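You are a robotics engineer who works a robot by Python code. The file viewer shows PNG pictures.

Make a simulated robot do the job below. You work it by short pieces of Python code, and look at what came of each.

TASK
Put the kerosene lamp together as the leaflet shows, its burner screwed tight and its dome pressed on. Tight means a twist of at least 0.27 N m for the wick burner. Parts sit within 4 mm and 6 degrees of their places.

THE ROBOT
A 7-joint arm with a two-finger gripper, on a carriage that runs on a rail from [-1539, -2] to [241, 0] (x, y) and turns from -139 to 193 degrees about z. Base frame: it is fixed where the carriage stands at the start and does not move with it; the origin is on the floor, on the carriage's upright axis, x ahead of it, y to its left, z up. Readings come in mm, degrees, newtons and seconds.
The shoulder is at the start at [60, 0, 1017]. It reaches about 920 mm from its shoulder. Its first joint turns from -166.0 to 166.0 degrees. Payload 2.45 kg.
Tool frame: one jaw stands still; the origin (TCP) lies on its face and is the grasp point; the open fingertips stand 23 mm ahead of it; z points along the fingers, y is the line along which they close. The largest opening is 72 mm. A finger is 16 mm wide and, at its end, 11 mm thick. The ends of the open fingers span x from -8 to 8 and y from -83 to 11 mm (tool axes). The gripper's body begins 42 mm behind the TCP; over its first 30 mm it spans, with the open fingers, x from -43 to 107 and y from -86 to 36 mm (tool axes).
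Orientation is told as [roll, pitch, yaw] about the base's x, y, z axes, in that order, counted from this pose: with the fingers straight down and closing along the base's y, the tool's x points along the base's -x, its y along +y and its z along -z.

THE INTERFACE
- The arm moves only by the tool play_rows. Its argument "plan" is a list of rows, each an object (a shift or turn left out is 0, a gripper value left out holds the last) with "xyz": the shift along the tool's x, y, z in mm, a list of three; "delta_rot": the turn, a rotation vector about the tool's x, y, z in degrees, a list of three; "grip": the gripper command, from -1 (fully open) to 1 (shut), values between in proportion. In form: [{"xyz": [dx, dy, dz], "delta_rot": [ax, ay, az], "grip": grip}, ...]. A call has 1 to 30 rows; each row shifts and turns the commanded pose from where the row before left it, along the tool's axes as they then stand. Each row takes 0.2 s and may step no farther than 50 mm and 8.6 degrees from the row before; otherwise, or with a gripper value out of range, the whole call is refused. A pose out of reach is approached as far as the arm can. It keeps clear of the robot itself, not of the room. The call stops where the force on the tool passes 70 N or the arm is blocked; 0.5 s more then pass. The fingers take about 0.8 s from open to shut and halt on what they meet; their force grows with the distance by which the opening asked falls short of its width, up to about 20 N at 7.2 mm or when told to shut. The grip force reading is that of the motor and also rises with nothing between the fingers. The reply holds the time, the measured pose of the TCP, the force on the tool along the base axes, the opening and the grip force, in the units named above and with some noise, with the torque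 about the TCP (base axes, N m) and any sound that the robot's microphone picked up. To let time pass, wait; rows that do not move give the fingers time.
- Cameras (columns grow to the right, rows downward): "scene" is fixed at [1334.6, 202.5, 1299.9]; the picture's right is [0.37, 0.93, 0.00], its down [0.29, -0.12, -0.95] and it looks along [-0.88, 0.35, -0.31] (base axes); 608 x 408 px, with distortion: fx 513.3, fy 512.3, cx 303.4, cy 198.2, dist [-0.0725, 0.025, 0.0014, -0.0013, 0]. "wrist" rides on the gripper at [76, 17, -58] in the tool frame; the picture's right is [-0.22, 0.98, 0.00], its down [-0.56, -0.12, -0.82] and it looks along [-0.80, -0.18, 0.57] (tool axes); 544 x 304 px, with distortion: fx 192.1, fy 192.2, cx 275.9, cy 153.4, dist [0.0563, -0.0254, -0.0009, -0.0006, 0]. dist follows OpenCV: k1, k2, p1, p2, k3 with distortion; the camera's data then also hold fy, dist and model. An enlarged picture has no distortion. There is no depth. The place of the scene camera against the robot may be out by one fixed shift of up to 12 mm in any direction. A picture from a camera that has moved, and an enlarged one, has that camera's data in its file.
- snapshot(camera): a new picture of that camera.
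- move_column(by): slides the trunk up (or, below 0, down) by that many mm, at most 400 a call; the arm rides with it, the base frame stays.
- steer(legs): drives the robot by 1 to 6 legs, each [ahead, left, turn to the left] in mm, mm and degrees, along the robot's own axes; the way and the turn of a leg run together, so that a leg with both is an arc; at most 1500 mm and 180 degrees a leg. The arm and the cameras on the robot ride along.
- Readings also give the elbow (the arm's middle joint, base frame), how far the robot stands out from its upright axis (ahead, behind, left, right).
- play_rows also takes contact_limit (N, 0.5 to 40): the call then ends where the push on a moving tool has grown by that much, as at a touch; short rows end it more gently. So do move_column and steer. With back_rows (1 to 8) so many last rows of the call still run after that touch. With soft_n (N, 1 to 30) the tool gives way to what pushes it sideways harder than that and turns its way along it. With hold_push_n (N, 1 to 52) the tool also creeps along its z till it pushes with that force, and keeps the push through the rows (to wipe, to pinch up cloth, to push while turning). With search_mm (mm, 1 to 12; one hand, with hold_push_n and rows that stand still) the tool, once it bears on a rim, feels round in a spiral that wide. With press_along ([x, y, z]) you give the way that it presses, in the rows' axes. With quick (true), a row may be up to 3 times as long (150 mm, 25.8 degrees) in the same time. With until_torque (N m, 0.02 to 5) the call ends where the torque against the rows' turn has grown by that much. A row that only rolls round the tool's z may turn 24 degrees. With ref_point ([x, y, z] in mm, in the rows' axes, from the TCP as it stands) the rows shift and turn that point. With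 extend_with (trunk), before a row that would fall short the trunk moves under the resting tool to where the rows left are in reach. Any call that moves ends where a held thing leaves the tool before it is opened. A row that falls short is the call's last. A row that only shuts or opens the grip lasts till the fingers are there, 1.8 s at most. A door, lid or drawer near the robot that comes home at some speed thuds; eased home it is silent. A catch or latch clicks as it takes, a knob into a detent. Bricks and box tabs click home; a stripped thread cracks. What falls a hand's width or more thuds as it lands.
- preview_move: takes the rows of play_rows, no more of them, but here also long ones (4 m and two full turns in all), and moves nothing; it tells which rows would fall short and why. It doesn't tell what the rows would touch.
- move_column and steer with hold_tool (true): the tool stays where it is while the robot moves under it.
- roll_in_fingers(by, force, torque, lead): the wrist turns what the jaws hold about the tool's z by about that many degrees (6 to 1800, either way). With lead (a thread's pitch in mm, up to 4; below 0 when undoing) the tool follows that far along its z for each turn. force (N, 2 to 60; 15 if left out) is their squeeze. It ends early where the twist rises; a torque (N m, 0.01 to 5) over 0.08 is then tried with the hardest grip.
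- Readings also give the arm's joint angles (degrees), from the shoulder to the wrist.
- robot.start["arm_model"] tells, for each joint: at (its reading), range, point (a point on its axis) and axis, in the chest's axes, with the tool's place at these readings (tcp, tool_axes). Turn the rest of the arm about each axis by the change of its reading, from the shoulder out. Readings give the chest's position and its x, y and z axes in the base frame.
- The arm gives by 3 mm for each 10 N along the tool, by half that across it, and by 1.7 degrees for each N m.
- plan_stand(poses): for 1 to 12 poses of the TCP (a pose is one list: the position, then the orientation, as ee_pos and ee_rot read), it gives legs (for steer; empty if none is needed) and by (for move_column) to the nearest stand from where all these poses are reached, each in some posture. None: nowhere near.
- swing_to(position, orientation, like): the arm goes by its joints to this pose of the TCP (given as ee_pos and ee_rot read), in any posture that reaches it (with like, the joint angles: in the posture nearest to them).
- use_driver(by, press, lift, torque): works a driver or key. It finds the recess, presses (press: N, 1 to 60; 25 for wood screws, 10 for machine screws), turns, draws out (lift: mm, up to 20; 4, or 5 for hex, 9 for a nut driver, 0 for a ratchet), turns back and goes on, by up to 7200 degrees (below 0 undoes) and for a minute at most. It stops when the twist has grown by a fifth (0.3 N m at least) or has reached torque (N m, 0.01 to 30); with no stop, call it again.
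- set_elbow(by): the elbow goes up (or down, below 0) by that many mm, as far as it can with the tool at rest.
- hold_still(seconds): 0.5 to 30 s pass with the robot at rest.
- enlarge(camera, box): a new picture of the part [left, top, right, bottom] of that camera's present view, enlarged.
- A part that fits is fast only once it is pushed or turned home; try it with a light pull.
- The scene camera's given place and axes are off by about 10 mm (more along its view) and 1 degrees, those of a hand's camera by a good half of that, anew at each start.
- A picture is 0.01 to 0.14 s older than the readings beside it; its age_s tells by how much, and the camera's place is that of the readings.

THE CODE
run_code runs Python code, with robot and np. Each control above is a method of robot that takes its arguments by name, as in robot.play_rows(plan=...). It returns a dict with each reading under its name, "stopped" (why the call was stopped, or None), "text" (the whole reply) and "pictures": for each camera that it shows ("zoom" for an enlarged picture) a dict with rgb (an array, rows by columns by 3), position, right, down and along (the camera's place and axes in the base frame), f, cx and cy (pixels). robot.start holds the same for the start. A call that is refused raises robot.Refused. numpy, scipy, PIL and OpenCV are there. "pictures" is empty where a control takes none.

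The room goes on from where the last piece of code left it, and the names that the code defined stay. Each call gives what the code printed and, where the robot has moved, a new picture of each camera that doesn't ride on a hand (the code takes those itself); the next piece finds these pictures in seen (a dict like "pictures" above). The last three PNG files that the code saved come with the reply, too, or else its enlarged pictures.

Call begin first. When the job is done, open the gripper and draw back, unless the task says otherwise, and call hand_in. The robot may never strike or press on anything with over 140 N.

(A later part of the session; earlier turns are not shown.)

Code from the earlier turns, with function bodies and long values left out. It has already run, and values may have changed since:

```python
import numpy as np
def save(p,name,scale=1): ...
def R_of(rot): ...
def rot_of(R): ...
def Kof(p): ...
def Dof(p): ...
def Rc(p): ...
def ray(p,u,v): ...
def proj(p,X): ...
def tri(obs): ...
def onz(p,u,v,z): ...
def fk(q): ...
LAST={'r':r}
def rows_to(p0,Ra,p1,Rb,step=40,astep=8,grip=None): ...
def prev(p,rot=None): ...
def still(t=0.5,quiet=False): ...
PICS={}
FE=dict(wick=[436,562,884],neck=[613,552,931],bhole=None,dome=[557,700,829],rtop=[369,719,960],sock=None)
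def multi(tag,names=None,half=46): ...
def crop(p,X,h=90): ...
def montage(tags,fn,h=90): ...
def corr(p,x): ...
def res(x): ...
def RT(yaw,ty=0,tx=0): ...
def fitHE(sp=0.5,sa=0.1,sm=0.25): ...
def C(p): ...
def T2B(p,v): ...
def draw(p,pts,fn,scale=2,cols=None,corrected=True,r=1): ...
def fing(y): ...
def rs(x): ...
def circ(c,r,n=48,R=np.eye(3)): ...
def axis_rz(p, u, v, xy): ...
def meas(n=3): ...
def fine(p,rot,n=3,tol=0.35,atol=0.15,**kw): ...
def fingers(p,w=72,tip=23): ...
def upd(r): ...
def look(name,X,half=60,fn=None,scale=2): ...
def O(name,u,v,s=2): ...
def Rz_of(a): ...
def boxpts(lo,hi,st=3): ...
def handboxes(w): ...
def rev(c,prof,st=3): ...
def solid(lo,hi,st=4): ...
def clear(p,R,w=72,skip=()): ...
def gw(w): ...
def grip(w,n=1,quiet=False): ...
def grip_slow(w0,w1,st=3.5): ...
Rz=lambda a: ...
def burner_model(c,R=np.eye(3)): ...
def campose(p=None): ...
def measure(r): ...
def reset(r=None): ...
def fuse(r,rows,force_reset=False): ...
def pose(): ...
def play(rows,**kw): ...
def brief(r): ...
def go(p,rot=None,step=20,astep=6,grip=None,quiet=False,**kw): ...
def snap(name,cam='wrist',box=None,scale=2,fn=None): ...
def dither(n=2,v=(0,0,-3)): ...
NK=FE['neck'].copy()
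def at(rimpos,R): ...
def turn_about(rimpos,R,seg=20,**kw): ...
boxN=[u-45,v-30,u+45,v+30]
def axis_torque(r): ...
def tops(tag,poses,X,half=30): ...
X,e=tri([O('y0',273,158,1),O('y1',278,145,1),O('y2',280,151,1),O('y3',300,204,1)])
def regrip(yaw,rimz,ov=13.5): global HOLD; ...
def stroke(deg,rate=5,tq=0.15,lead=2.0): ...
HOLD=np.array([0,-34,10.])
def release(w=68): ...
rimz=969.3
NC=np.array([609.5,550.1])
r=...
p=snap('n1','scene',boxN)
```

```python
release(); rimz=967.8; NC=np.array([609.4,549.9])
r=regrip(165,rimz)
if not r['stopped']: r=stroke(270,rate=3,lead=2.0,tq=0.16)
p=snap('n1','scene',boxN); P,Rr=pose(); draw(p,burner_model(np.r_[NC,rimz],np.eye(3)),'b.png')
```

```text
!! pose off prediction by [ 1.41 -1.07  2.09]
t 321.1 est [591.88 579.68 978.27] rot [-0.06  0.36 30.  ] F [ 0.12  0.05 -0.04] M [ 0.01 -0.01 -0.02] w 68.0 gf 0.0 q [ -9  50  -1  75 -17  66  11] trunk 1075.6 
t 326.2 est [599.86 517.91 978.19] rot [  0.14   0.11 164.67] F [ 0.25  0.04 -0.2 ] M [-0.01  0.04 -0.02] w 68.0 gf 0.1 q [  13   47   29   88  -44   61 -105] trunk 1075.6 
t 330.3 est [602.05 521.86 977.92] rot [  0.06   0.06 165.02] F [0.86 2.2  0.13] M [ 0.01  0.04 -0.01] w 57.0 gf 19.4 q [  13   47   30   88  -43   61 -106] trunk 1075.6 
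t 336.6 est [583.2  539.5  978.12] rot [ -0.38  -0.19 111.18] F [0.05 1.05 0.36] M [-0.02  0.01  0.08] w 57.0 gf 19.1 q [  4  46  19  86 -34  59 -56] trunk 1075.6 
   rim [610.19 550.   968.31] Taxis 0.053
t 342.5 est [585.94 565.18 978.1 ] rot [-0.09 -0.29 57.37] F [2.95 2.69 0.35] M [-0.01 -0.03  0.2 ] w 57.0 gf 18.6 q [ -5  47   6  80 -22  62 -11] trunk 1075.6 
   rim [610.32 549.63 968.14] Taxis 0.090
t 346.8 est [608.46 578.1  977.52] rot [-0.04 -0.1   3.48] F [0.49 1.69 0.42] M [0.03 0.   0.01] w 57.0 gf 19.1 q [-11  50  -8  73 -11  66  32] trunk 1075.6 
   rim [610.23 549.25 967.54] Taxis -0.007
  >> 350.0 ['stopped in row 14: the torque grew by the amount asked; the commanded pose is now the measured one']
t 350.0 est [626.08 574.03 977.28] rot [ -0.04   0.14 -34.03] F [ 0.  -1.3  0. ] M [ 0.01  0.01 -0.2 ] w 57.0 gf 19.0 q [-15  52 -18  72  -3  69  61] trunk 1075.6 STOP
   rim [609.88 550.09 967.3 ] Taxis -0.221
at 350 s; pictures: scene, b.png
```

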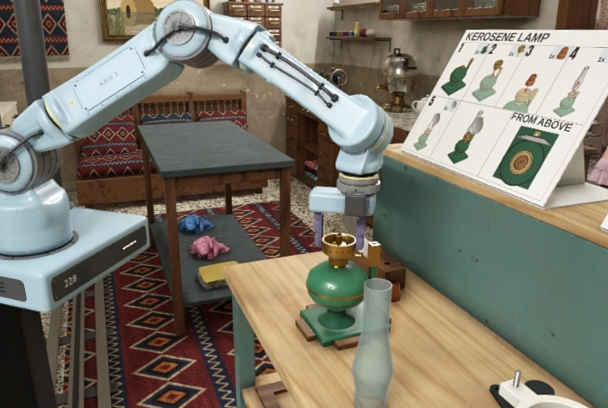

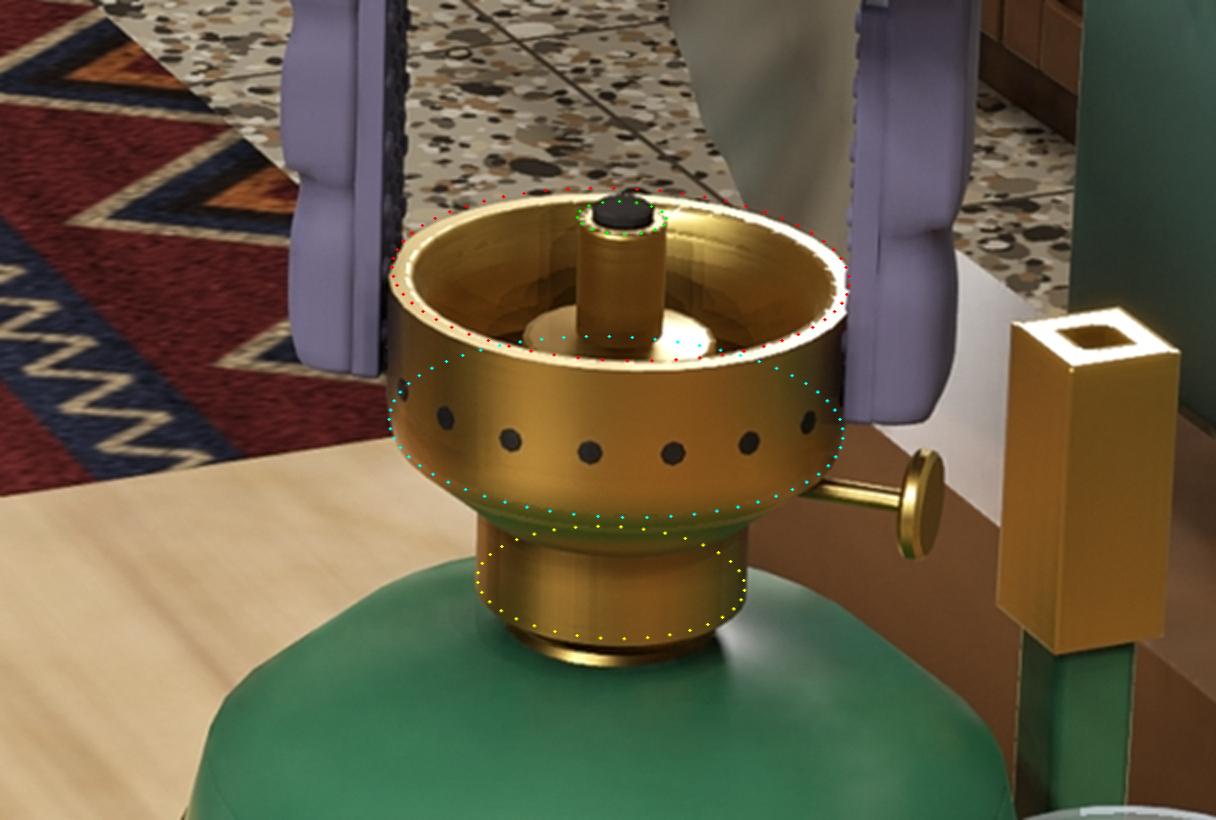

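```python
def tq(n=4):
    T=[];F=[]
    for i in range(n):
        r=upd(robot.hold_still(seconds=0.5)); T.append(axis_torque(r)); F.append(r['mean force'])
    return np.mean(T),np.mean(F,0)
print(tq())
tot=0
for k in range(40):
    r=upd(robot.play_rows(plan=[{'delta_rot':[0,0,0.25]},{'delta_rot':[0,0,0.25]},{},{}],ref_point=[0,-28.65,0])); tot+=0.5
    T,F=tq(3); print(tot,'T %.3f'%T,F,r['ee_rot'][2],r['grip_width'])
    if T>0.36 or r['stopped']: break
reset()
p=snap('n1','scene',boxN,fn='b.png')
```

```text
(np.float64(-0.21073119174842805), array([ 0.29,  0.08, -0.07]))
0.5 T 0.038 [-2.58  0.86  0.25] -34.1 57.0
1.0 T 0.212 [-3.35 -1.7   0.05] -34.2 57.0
1.5 T 0.263 [-2.17  0.76  2.35] -34.5 57.0
2.0 T 0.267 [-1.54  0.21  2.81] -35.2 57.0
2.5 T 0.191 [-0.25  3.68  0.56] -35.8 57.0
3.0 T 0.273 [-2.37  1.07  0.44] -35.9 57.0
3.5 T 0.290 [-2.92  0.68  0.09] -36.5 57.0
4.0 T 0.296 [-0.98  3.73 -0.15] -37.1 57.0
4.5 T 0.301 [-2.46  1.05  0.05] -37.6 57.0
5.0 T 0.293 [-2.58  0.96  0.03] -38.2 57.0
5.5 T 0.332 [-1.45  4.05 -0.06] -38.8 57.0
6.0 T 0.343 [-3.14  4.5   0.04] -38.8 57.0
6.5 T 0.291 [-1.07  3.92 -0.07] -39.4 57.0
7.0 T 0.330 [-2.83  0.84  0.13] -40.1 57.0
7.5 T 0.352 [-2.89  0.89  1.65] -40.5 57.0
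8.0 T 0.373 [-2.53  1.06  0.13] -41.1 57.0
at 390 s; pictures: scene, b.png
```

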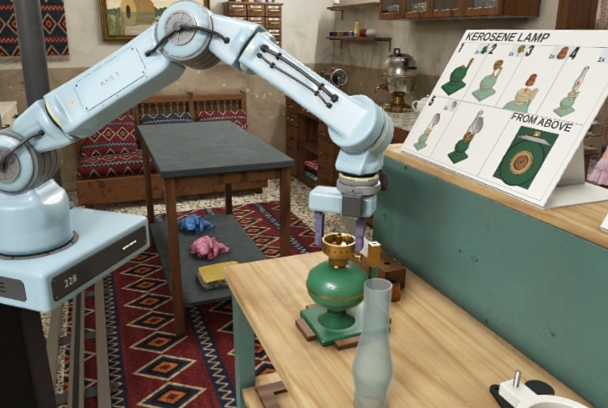

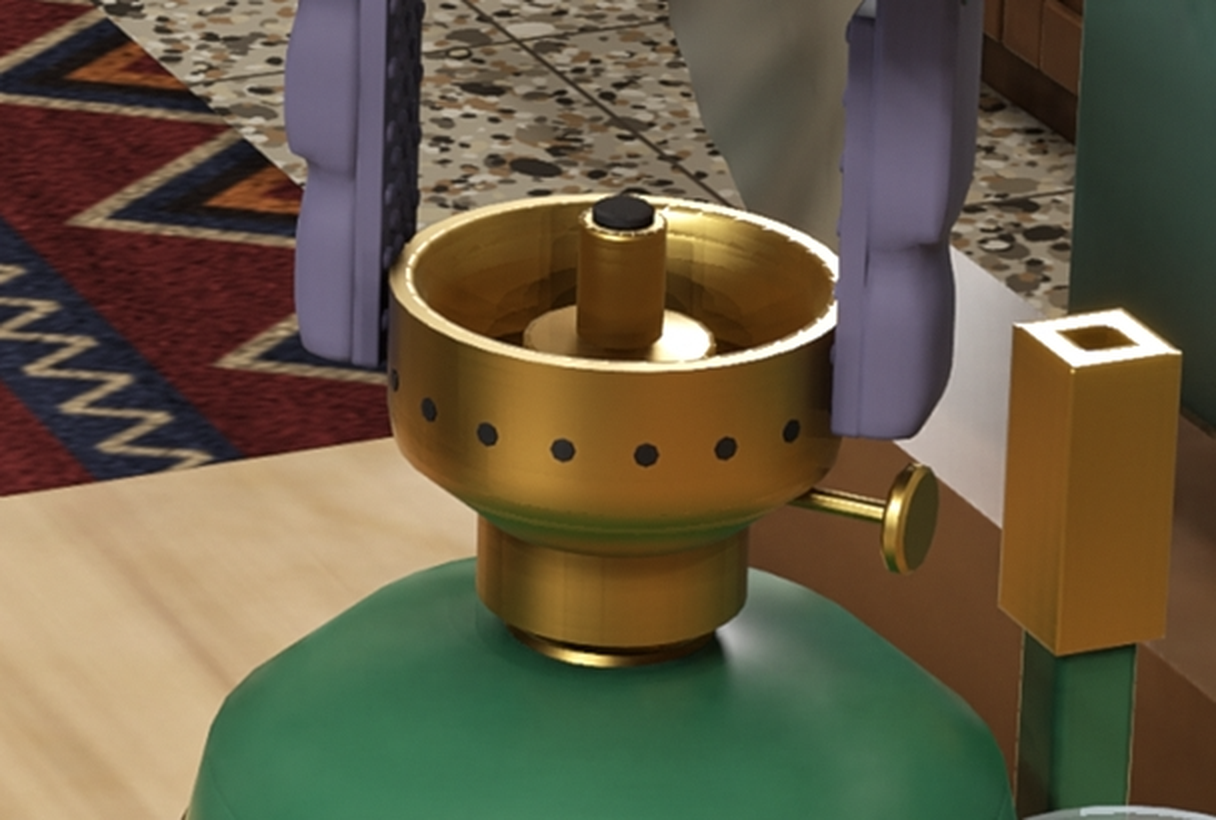

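```python
r=upd(robot.play_rows(plan=[{'delta_rot':[0,0,0.25]}]*6+[{},{}],ref_point=[0,-28.65,0]))
print('tight',tq(6),LAST['r']['moment'])
release(72); print('free',tq(3),LAST['r']['moment']); reset()
P,Rr=pose()
go(P+5*Rr[:,1],step=1.5); P,Rr=pose()
go(P+[0,0,70],step=6,contact_limit=5)
p=snap('n1','scene',boxN,fn='b.png')
DM=FE['dome'].copy()
for yw in (0,20,40,60,80,100,120,140,160,180,-20,-40):
    R=RT(yw); Pd=np.r_[DM[:2],843]+18*R[:,1]
    print(yw,np.hypot(*(Pd[:2]-[277,46])).round(),clear(Pd,R,36,skip=('dome',)))
```

```text
tight (np.float64(0.35930826490425766), array([ 0.19, -0.36,  0.12])) [0.04, -0.02, 0.35]
free (np.float64(-0.013860835462518047), array([-0.03, -0.06, -0.14])) [-0.01, 0.04, -0.01]
t 400.1 est [633.48 574.62 976.72] rot [  0.01  -0.07 -43.  ] F [-0.61 -0.18 -0.12] M [0.   0.03 0.02] w 72.0 gf 0.0 q [-15  53 -20  70  -1  70  68] trunk 1075.6 
t 403.4 est [ 632.44  575.3  1046.41] rot [  0.02  -0.08 -43.02] F [-0.15  0.27  0.33] M [ 0.03  0.   -0.02] w 72.0 gf 0.1 q [-16  49 -21  66  -6  80  66] trunk 1075.6 
0 725.0 {'tank': 39.3, 'post': 24.4, 'base': 24.9, 'block': 17.7, 'refl': 21.2, 'table': 18.0, 'wall': 12.1}
20 721.0 {'tank': 43.6, 'post': 23.6, 'base': 24.0, 'block': 7.6, 'refl': 8.9, 'table': 18.0, 'wall': 0.0}
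40 717.0 {'tank': 39.2, 'post': 24.4, 'base': 27.1, 'block': 0.0, 'refl': 22.8, 'table': 18.0, 'wall': 0.0}
60 711.0 {'tank': 44.5, 'post': 22.5, 'base': 33.8, 'block': 0.0, 'refl': 35.7, 'table': 18.0, 'wall': 3.1}
80 704.0 {'tank': 41.7, 'post': 28.0, 'base': 43.3, 'block': 0.0, 'table': 18.0, 'wall': 17.9}
100 699.0 {'tank': 7.4, 'post': 30.1, 'block': 0.0, 'table': 18.0, 'wall': 24.1}
120 694.0 {'tank': 0.0, 'post': 8.5, 'base': 37.5, 'block': 0.0, 'refl': 35.4, 'table': 18.0, 'wall': 17.9}
140 691.0 {'tank': 0.0, 'post': 0.0, 'base': 28.4, 'block': 5.9, 'refl': 39.4, 'table': 18.0, 'wall': 20.2}
160 690.0 {'tank': 10.9, 'post': 0.0, 'base': 24.9, 'block': 13.1, 'table': 18.0, 'wall': 26.3}
180 692.0 {'tank': 39.2, 'post': 13.4, 'base': 25.8, 'block': 17.7, 'table': 18.0, 'wall': 30.1}
-20 726.0 {'tank': 44.2, 'post': 26.8, 'base': 24.0, 'block': 13.1, 'table': 18.0, 'wall': 0.4}
-40 725.0 {'post': 31.2, 'base': 27.8, 'block': 5.9, 'table': 18.0, 'wall': 0.0}
at 403 s; pictures: scene, b.png
```

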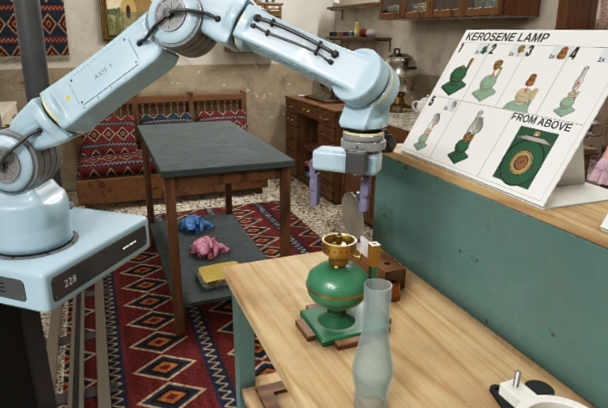

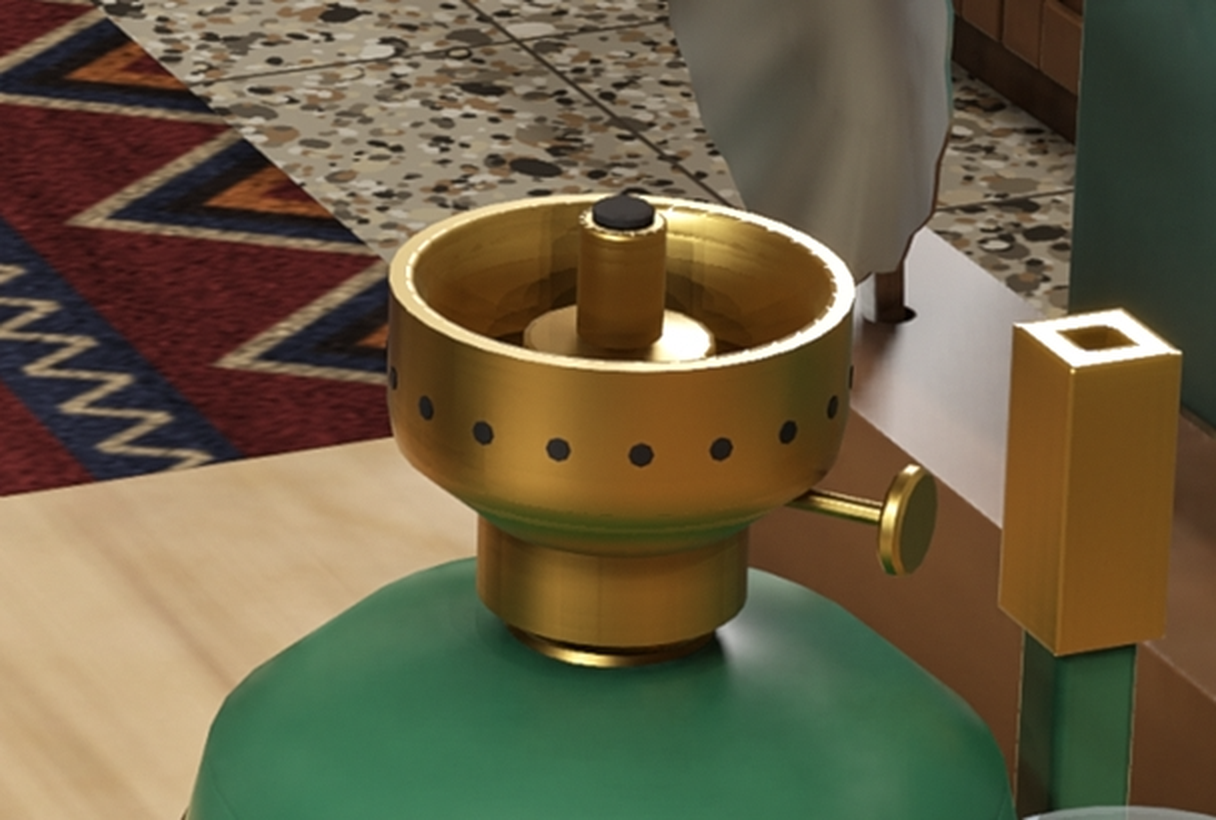

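```python
go([612,540,1046],RT(40),step=10)
go([625,515,1040],RT(130,15),step=10); dither(1)
pk=look('k0',[625,570,945],70,'a.png')
go([610,545,1050],RT(170,25),step=10); dither(1)
pk=look('k1',[620,570,945],80,'b.png')
p=snap('k2','scene',boxN,fn='c.png')
```

```text
t 406.7 est [ 613.54  539.05 1047.7 ] rot [ 0.06  0.1  40.02] F [-0.03 -0.29  0.03] M [0.01 0.02 0.  ] w 72.0 gf 0.0 q [ -5  41   0  78 -19  71  -4] trunk 1075.6 
t 410.4 est [ 624.05  514.54 1039.79] rot [ -0.04  14.9  129.8 ] F [ 0.24  0.2  -0.11] M [ 0.01 -0.02 -0.01] w 72.0 gf 0.0 q [  0  42  12  80 -46  78 -80] trunk 1075.6 
t 413.7 est [ 610.26  546.49 1049.97] rot [  0.03  25.13 170.08] F [0.12 0.09 0.25] M [-0.02  0.02 -0.02] w 72.0 gf 0.1 q [  -4   40   14   85  -59   66 -100] trunk 1075.6
at 415 s; pictures: scene, a.png, b.png, c.png
```

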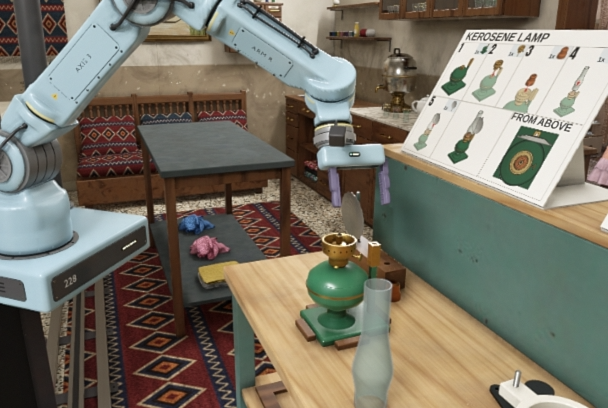

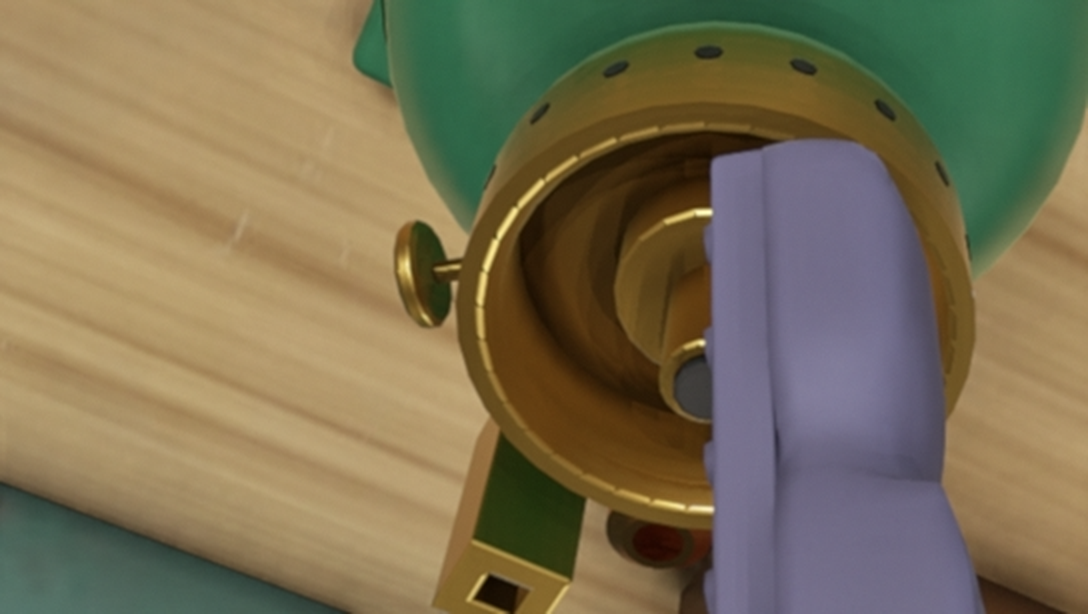

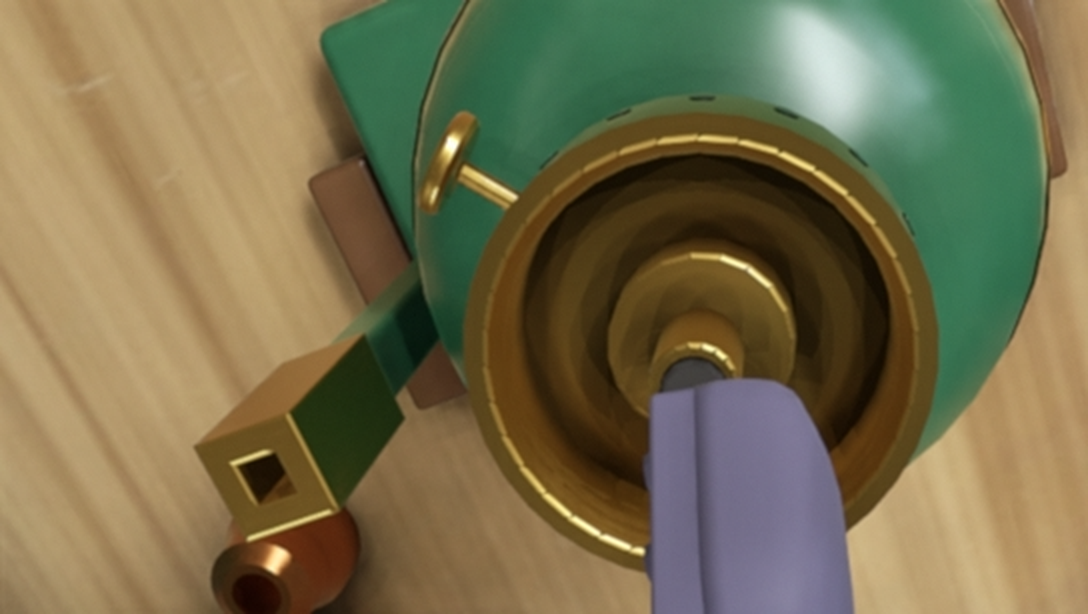

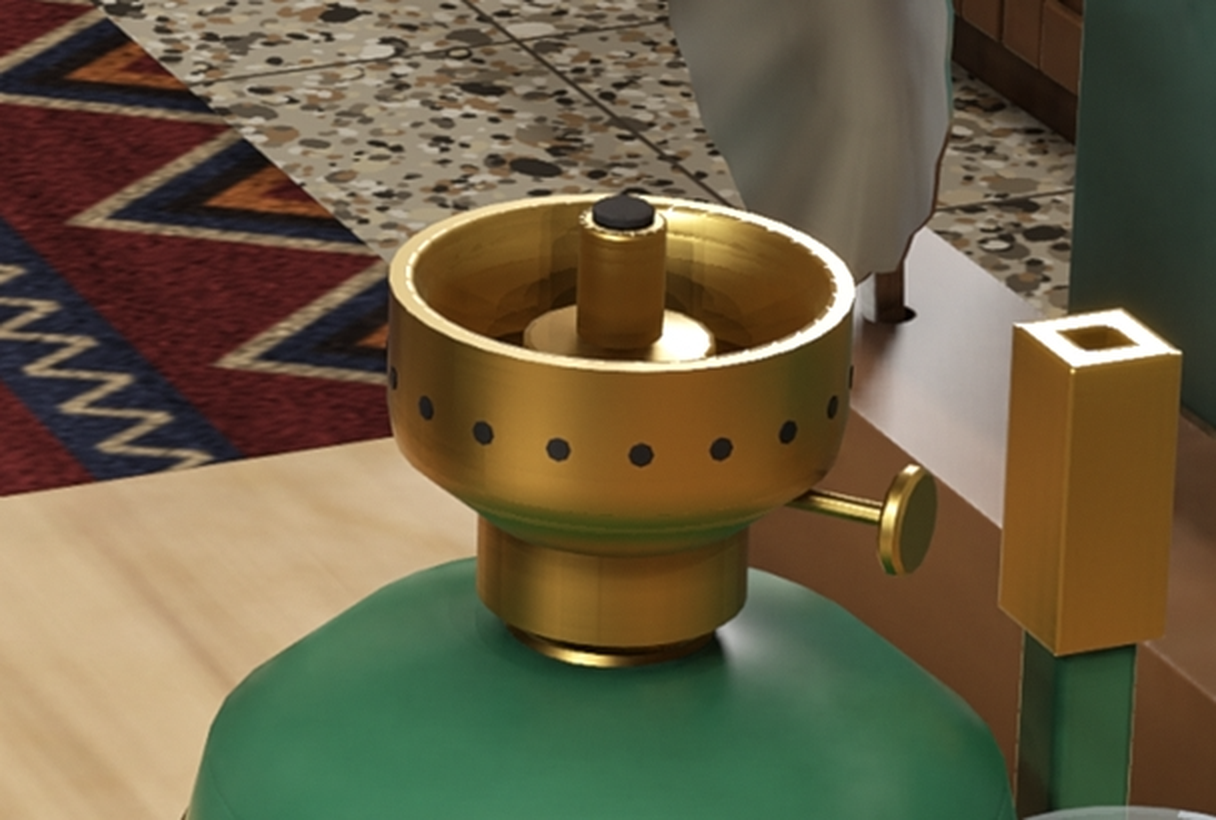

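```python
kn,e=tri([O('k0',422,274),O('k1',449,163),O('k2',907,519)]); print(kn,np.array(e))
sk,e=tri([O('k0',499,594),O('k1',264,478),O('k2',1098,336)]); print(sk,np.array(e))
wt,e=tri([O('k0',703,391),O('k1',693,388),O('k2',624,208)]); print(wt,np.array(e))
az=lambda v:np.degrees(np.arctan2(v[1],v[0]))
print('knob az',az(kn-wt),'socket az',az(sk-wt),np.hypot(*(kn-wt)[:2]))
# knob at the first placement (scene picture then: 877,493, neck at 608.9,549.4)
o,d=ray(C(PICS['k2']),877/2-.25,493/2-.25); R_=np.hypot(*(kn-wt)[:2]); oo=o[:2]-NK[:2]
ts=np.roots([d[:2]@d[:2],2*oo@d[:2],oo@oo-R_**2]); print([(az(o+t*d-NK),(o+t*d)[2]) for t in ts])
```

```text
[640.47 574.33 943.24] [0.3  0.11 0.41]
[611.44 617.03 949.55] [0.48 0.12 0.49]
[610.93 549.09 976.86] [0.23 0.21 0.38]
knob az 40.50894542890641 socket az 89.56924144282277 38.84840190855458
[(np.float64(91.51105504001747), np.float64(931.1406096369979)), (np.float64(31.055178833539777), np.float64(948.4054848985297))]
at 415 s; pictures: none, as the robot has not moved
```

```python
def regrip2(y0,y1,rimz,ov=13.5):
    global HOLD
    HOLD=np.array([0,-34,23.5-ov]); P,Rr=pose()
    r=go(at(np.r_[NC,rimz],RT(y0)),RT(y0),step=3,contact_limit=5,quiet=True)
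    if r['stopped']: brief(r); return r
    n=int(np.ceil(abs(y1-y0)/140))
    for i in range(1,n+1):
        r=turn_about(np.r_[NC,rimz],RT(y0+(y1-y0)*i/n))
        if r['stopped']: return r
    HOLD=np.array([0,-28.9,23.5-ov])
    go(at(np.r_[NC,rimz],RT(y1)),RT(y1),step=1.5,quiet=True)
    r=upd(robot.play_rows(plan=[{'grip':gw(w)} for w in (64,60.5,57,53.5,50,46)]+[{'grip':1},{},{},{}])); brief(r); return r
def stroke2(deg,rate=5,tq=0.15,lead=2.0):
    tot=0;sg=np.sign(deg)
    while tot<abs(deg)-1e-6:
        n=int(min(18,np.ceil((abs(deg)-tot)/rate-1e-6))); a=min(rate,(abs(deg)-tot)/n)
        r=play([{'xyz':[0,0,sg*lead*a/360],'delta_rot':[0,0,sg*a]}]*n+[{},{},{}],ref_point=[0,-28.65,0],until_torque=tq)
        tot+=n*a; P,Rr=pose(); print('   yaw %.1f'%rot_of(Rr)[2],'rim',P+Rr@HOLD,'F',np.array(r.get('mean force',r['ft_force'])),'T %.3f'%axis_torque(r),'w',r['grip_width'])
        if r['stopped']: break
    return r
NC=np.array([609.8,549.7]); rimz=967.2; HOLD=np.array([0,-34,10.])
go(at(np.r_[NC,rimz+50],RT(100)),RT(100),step=10)
turn_about(np.r_[NC,rimz+50],RT(0)); turn_about(np.r_[NC,rimz+50],RT(-105))
go(at(np.r_[NC,rimz+22],RT(-105)),RT(-105),step=8)
r=regrip2(-105,-105,rimz)
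if not r['stopped']: r=stroke2(-20,rate=1.5,tq=0.7)
if not r['stopped']: r=stroke2(-250,tq=0.3)
p=snap('n1','scene',boxN,fn='b.png')
```

```text
t 417.9 est [ 575.49  543.42 1026.43] rot [ 0.15 -0.03 99.92] F [ 0.21  0.53 -0.09] M [ 0.   -0.03  0.  ] w 72.0 gf 0.1 q [  1  41  15  84 -30  66 -50] trunk 1078.3 
t 421.8 est [ 609.3   583.03 1027.6 ] rot [ 0.13 -0.15 -0.01] F [ 0.   -0.38 -0.12] M [-0.05 -0.03  0.02] w 72.0 gf 0.1 q [-13  48 -10  69 -12  74  32] trunk 1078.3 
t 425.9 est [ 642.88  541.25 1026.17] rot [   0.07   -0.04 -104.82] F [ 0.14  0.29 -0.17] M [0.01 0.   0.04] w 72.0 gf 0.1 q [-22  51 -38  74  10  78 116] trunk 1078.3 
  !! pose off prediction by [-0.13  0.09  2.64]
t 427.2 est [ 642.51  540.99 1001.84] rot [   0.12   -0.04 -104.69] F [ 0.46  0.13 -0.24] M [-0.04  0.01 -0.02] w 72.0 gf 0.0 q [-22  52 -38  76  12  74 116] trunk 1078.3 
t 433.7 est [637.88 542.28 977.11] rot [   0.    0. -105.] F [-0.05 -0.01 -0.05] M [ 0.01  0.01 -0.02] w 57.1 gf 19.3 q [-23  54 -37  77  14  71 117] trunk 1078.3 
   yaw -85.6 rim [608.92 549.58 966.9 ] F [-3.99 -3.39 -0.17] T -0.245 w 55.6
   yaw 4.6 rim [609.55 548.19 967.53] F [-1.75 -4.21  1.99] T -0.072 w 55.6
   yaw 94.9 rim [611.41 548.9  968.14] F [-0.66 -2.76  1.71] T -0.035 w 55.6
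   yaw 164.7 rim [610.66 550.26 967.67] F [2.5  0.11 2.33] T -0.074 w 55.6
at 450 s; pictures: scene, b.png
```

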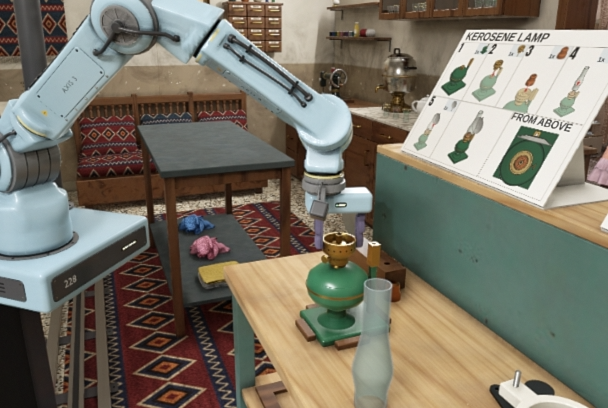

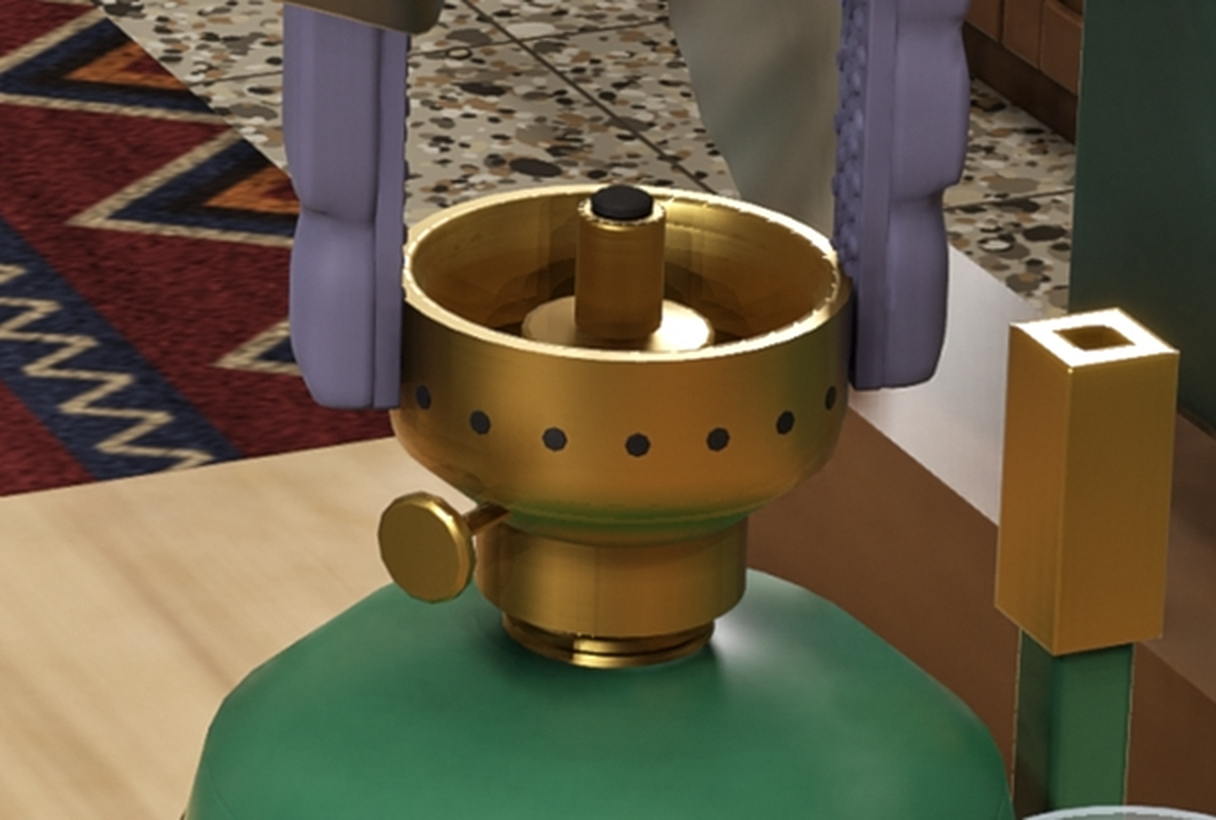

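```python
NC=np.array([609.6,549.5])
for rimz in (968.7,970.2):
    release(); r=regrip2(165,-105,rimz)
    if r['stopped']: break
    r=stroke2(-270,tq=0.3,lead=2.1)
    if r['stopped']: break
p=snap('n1','scene',boxN,fn='b.png')
```

```text
t 458.2 est [592.3  581.08 978.48] rot [ 0.04  0.22 30.03] F [0.37 0.66 0.09] M [ 0.01  0.   -0.01] w 67.1 gf 0.0 q [ -9  49  -2  75 -16  66  10] trunk 1076.0 
t 463.4 est [643.54 539.52 977.01] rot [   0.01    0.07 -104.94] F [-0.05 -0.28  0.21] M [ 0.01  0.01 -0.01] w 67.1 gf 0.2 q [-22  54 -36  77  14  70 117] trunk 1077.1 
t 467.3 est [637.93 541.64 979.16] rot [   0.    0. -105.] F [-1.77  0.39 -0.06] M [0.02 0.   0.  ] w 55.5 gf 20.0 q [-22  53 -36  78  14  70 117] trunk 1077.1 
   yaw -14.9 rim [610.98 548.48 969.82] F [ 2.53 -1.42  1.81] T -0.088 w 55.5
   yaw 75.5 rim [611.52 549.76 970.32] F [5.01 4.43 4.04] T -0.044 w 55.5
   yaw 165.2 rim [609.14 550.14 971.66] F [-1.89  0.04  4.29] T -0.051 w 55.5
  !! pose off prediction by [ 1.17 -0.54 -3.5 ]
t 488.5 est [591.11 578.5  981.39] rot [ 0.14  0.1  29.86] F [-0.02  0.25  0.4 ] M [ 0.02  0.02 -0.01] w 68.2 gf 0.1 q [ -9  49  -1  76 -16  65  11] trunk 1077.1 
t 493.8 est [644.21 539.98 982.51] rot [   0.1     0.08 -104.98] F [-0.15  0.14  0.38] M [ 0.02  0.01 -0.02] w 68.2 gf 0.1 q [-21  53 -36  76  12  71 117] trunk 1076.7 
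t 497.6 est [637.11 542.66 979.44] rot [   0.    0. -105.] F [ 0.26 -0.14  0.16] M [ 0.    0.03 -0.02] w 55.7 gf 19.5 q [-22  53 -36  77  13  71 118] trunk 1076.7 
   yaw -15.0 rim [608.34 548.91 970.02] F [-2.15 -3.23 -0.5 ] T -0.035 w 55.7
   yaw 75.0 rim [610.77 548.88 969.69] F [ 2.55 -2.12  0.21] T -0.091 w 55.7
   yaw 164.7 rim [611.53 550.47 971.14] F [3.51 1.44 1.54] T -0.056 w 55.7
at 511 s; pictures: scene, b.png
```

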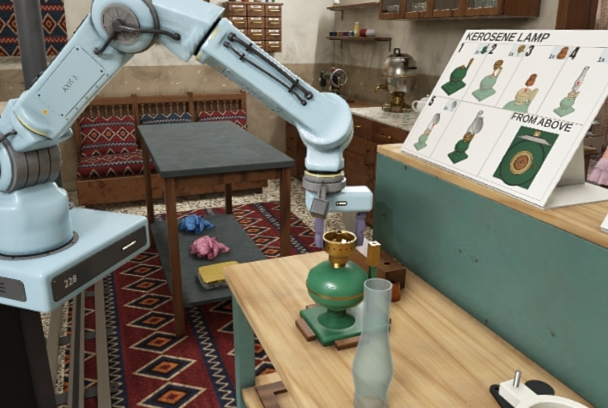

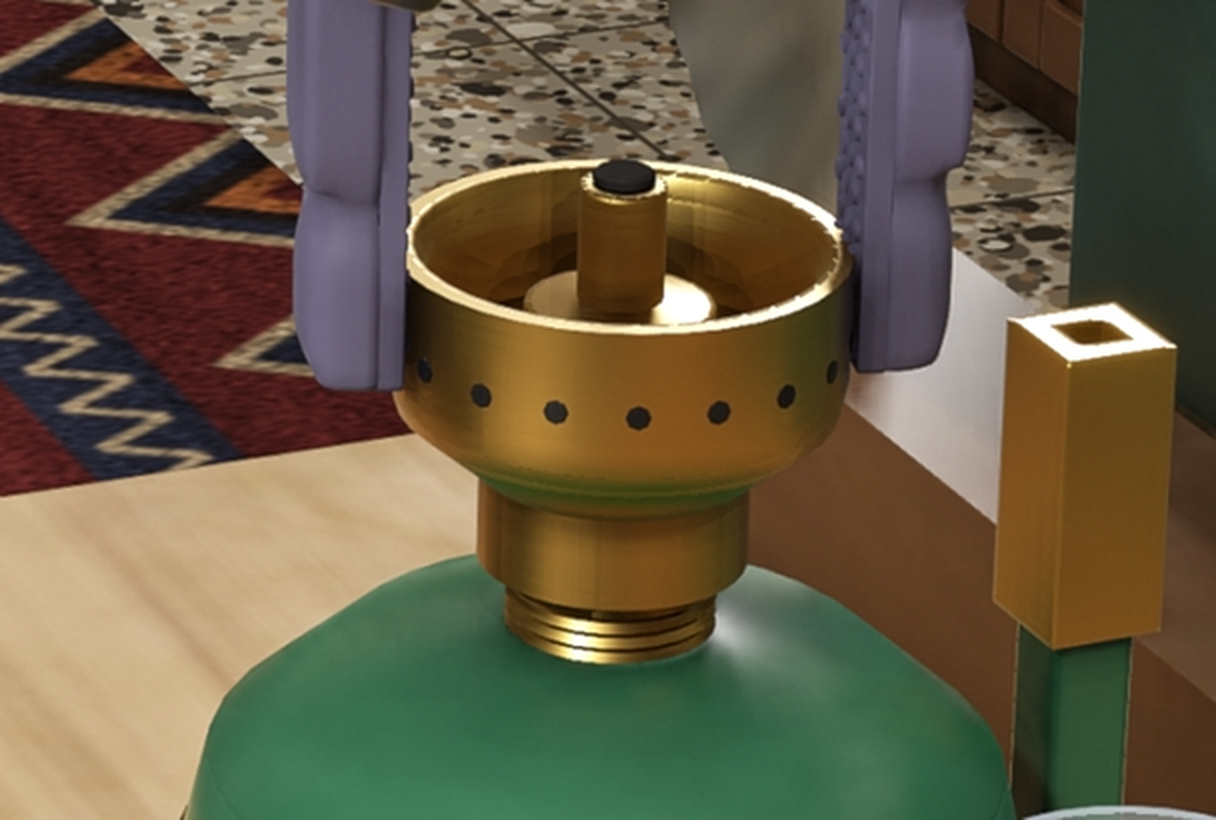

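```python
NC=np.array([609.3,549.7])
release(); r=regrip2(165,-105,971.6)
if not r['stopped']: r=stroke2(-200,tq=0.3,lead=2.1)
if not r['stopped']:
    release(); r=regrip2(95,20,972.6)
if not r['stopped']: r=stroke2(-150,tq=0.3,lead=2.1)
p=snap('n1','scene',boxN,fn='a.png')
if not r['stopped']:
    P,Rr=pose(); r=go(P+[0,0,10],step=0.6,contact_limit=2.0)
p=snap('n1','scene',boxN,fn='b.png')
```

```text
t 519.6 est [587.92 580.2  979.66] rot [-0.07  0.4  30.24] F [-0.41 -0.16 -0.07] M [-0.02 -0.02  0.  ] w 67.6 gf 0.1 q [ -9  49  -1  75 -17  66  11] trunk 1077.6 
t 524.7 est [644.93 538.3  982.59] rot [  -0.13    0.19 -104.98] F [-0.12 -0.48  0.2 ] M [ 0.    0.   -0.03] w 67.6 gf 0.2 q [-21  53 -35  77  13  71 117] trunk 1078.5 
t 528.8 est [637.26 543.09 981.36] rot [   0.    0. -105.] F [ 0.09 -0.05 -0.03] M [ 0.02 -0.01  0.01] w 55.6 gf 20.2 q [-22  53 -36  77  13  71 118] trunk 1078.5 
   yaw -14.9 rim [608.45 549.4  971.39] F [-4.59 -4.49 -0.07] T -0.049 w 55.6
   yaw 74.3 rim [610.24 549.58 972.55] F [-0.14 -8.17  2.14] T -0.060 w 55.6
   yaw 94.3 rim [611.16 548.52 971.77] F [ 2.6  -7.43  1.36] T -0.029 w 55.6
  !! pose off prediction by [-1.19  1.93 -1.08]
t 547.4 est [599.5  582.19 983.05] rot [ 0.25 -0.17 20.15] F [ 0.71 -0.03  0.41] M [0.01 0.03 0.02] w 68.1 gf 0.0 q [-10  50  -4  74 -14  66  18] trunk 1076.9 
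t 551.3 est [598.55 577.19 982.72] rot [ 0.03  0.05 19.94] F [ 0.93 -0.87 -0.1 ] M [ 0.02  0.04 -0.01] w 57.0 gf 19.1 q [-10  49  -4  75 -14  66  18] trunk 1076.9 
   yaw 109.8 rim [609.65 548.54 972.7 ] F [ 4.88 -3.87  2.12] T 0.011 w 57.0
   yaw 169.6 rim [609.16 550.41 972.82] F [ 5.65 -1.95  2.46] T -0.012 w 57.0
  >> 561.9 ["stopped in row 3: the force on the tool changed by as much as was asked; the commanded pose now lies on the row's line, as far along as the tool got"]
t 561.9 est [603.74 522.04 983.09] rot [  0.17   0.26 169.53] F [ 2.7 -0.6 -0.6] M [-0.05 -0.07 -0.07] w 57.0 gf 19.4 q [  13   47   30   87  -44   63 -111] trunk 1076.9 STOP
at 562 s; pictures: scene, a.png, b.png
```

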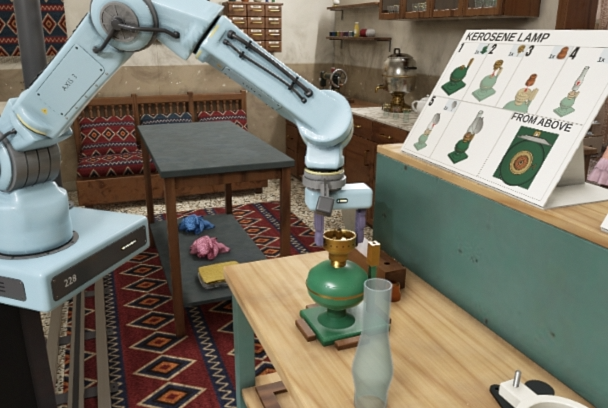

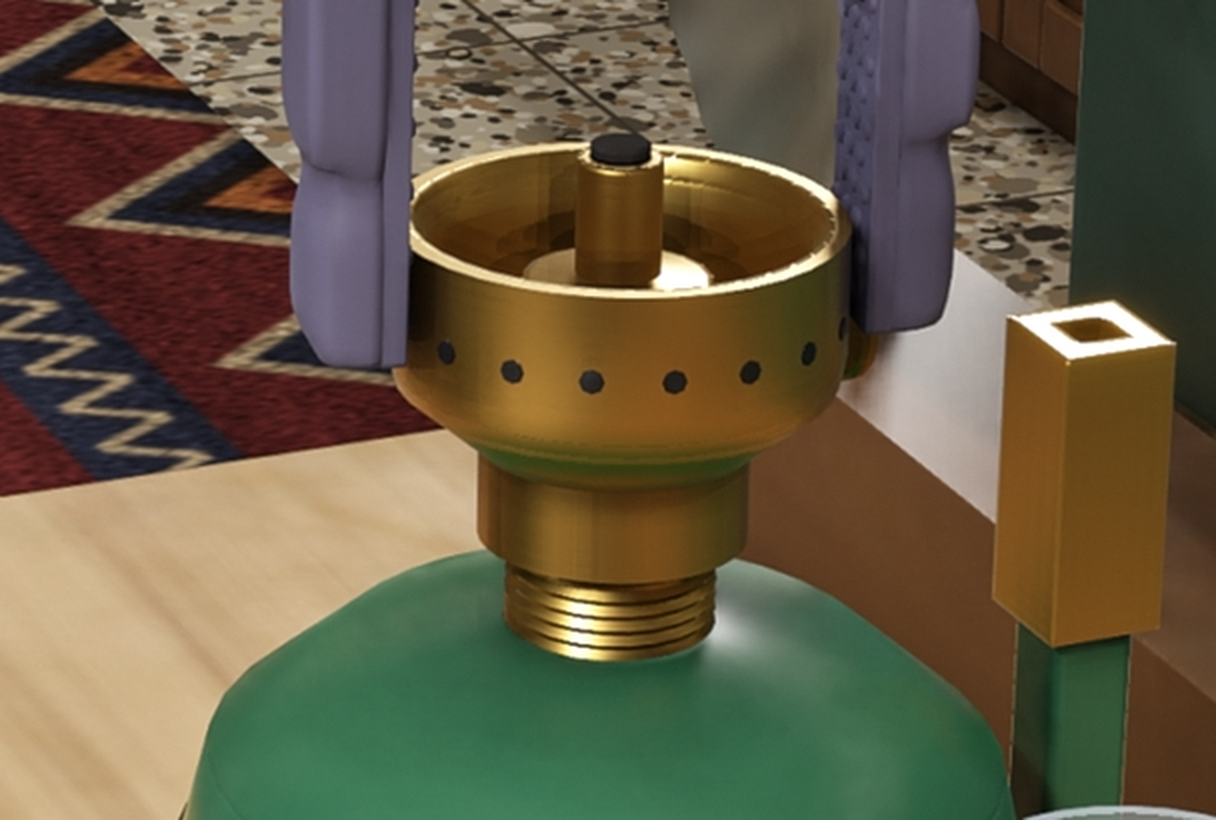

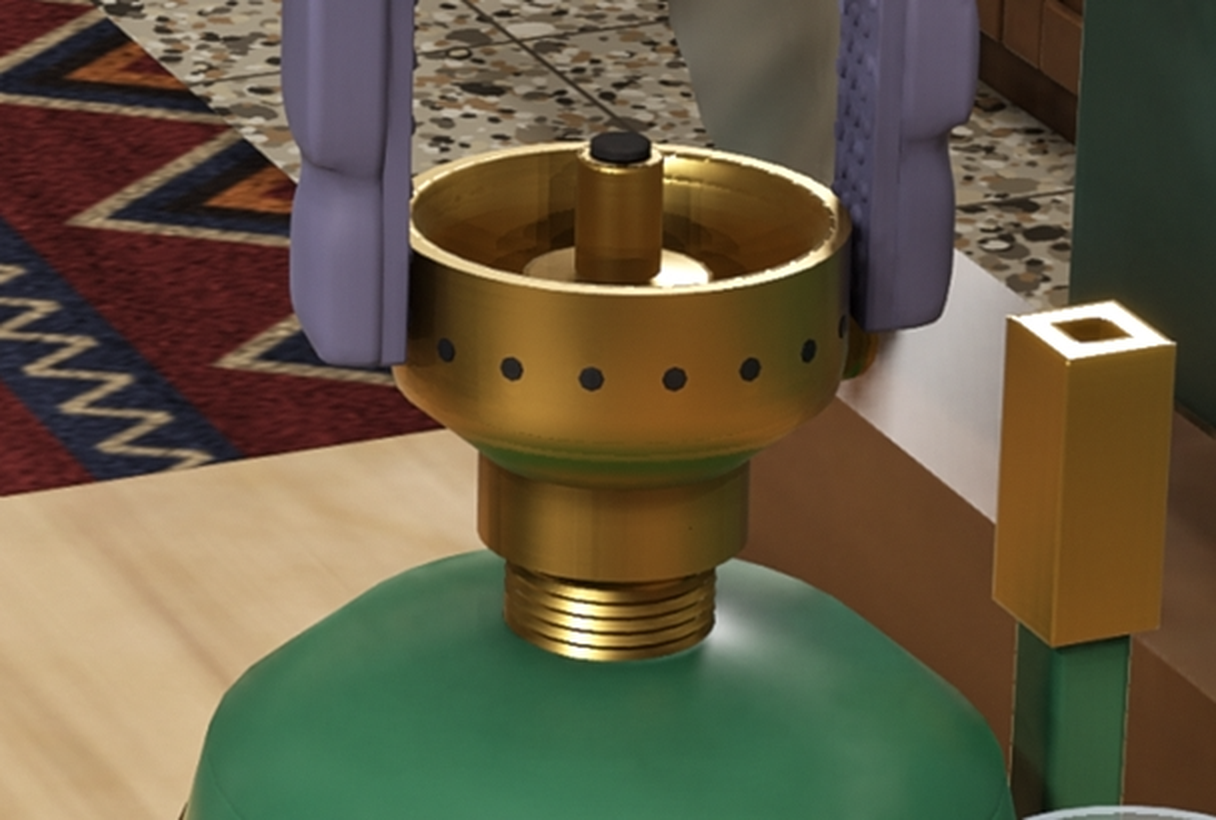

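```python
P,Rr=pose(); go(P+[1.5,-0.3,-0.3],step=0.5)
p=snap('n1','scene',boxN,fn='a.png')
release(72); still(1); P,Rr=pose(); go(P+5*Rr[:,1],step=1.5)
p=snap('n1','scene',boxN); draw(p,burner_model(np.r_[NC,973],np.eye(3))+[circ(NK,13.1)],'b.png')
p=snap('t',box=[110,30,380,210]); draw(p,burner_model(np.r_[NC,973],np.eye(3))+[fingers(p)],'c.png')
```

```text
t 563.1 est [604.47 522.05 982.9 ] rot [  0.17   0.26 169.53] F [ 3.92  0.17 -0.64] M [-0.02 -0.16 -0.12] w 57.0 gf 18.7 q [  14   47   30   87  -44   62 -111] trunk 1076.9 
t 566.1 est [604.47 522.05 982.9 ] rot [  0.17   0.26 169.53] F [-0.06  0.06 -0.09] M [ 0.01 -0.01 -0.01] w 72.0 gf 0.1 q [  14   47   30   87  -44   62 -111] trunk 1076.9 
t 567.4 est [603.55 517.06 983.  ] rot [  0.17   0.26 169.53] F [-0.25 -0.13  0.14] M [ 0.01  0.01 -0.01] w 72.0 gf 0.1 q [  14   46   30   88  -44   62 -111] trunk 1076.9
at 567 s; pictures: scene, a.png, b.png, c.png
```

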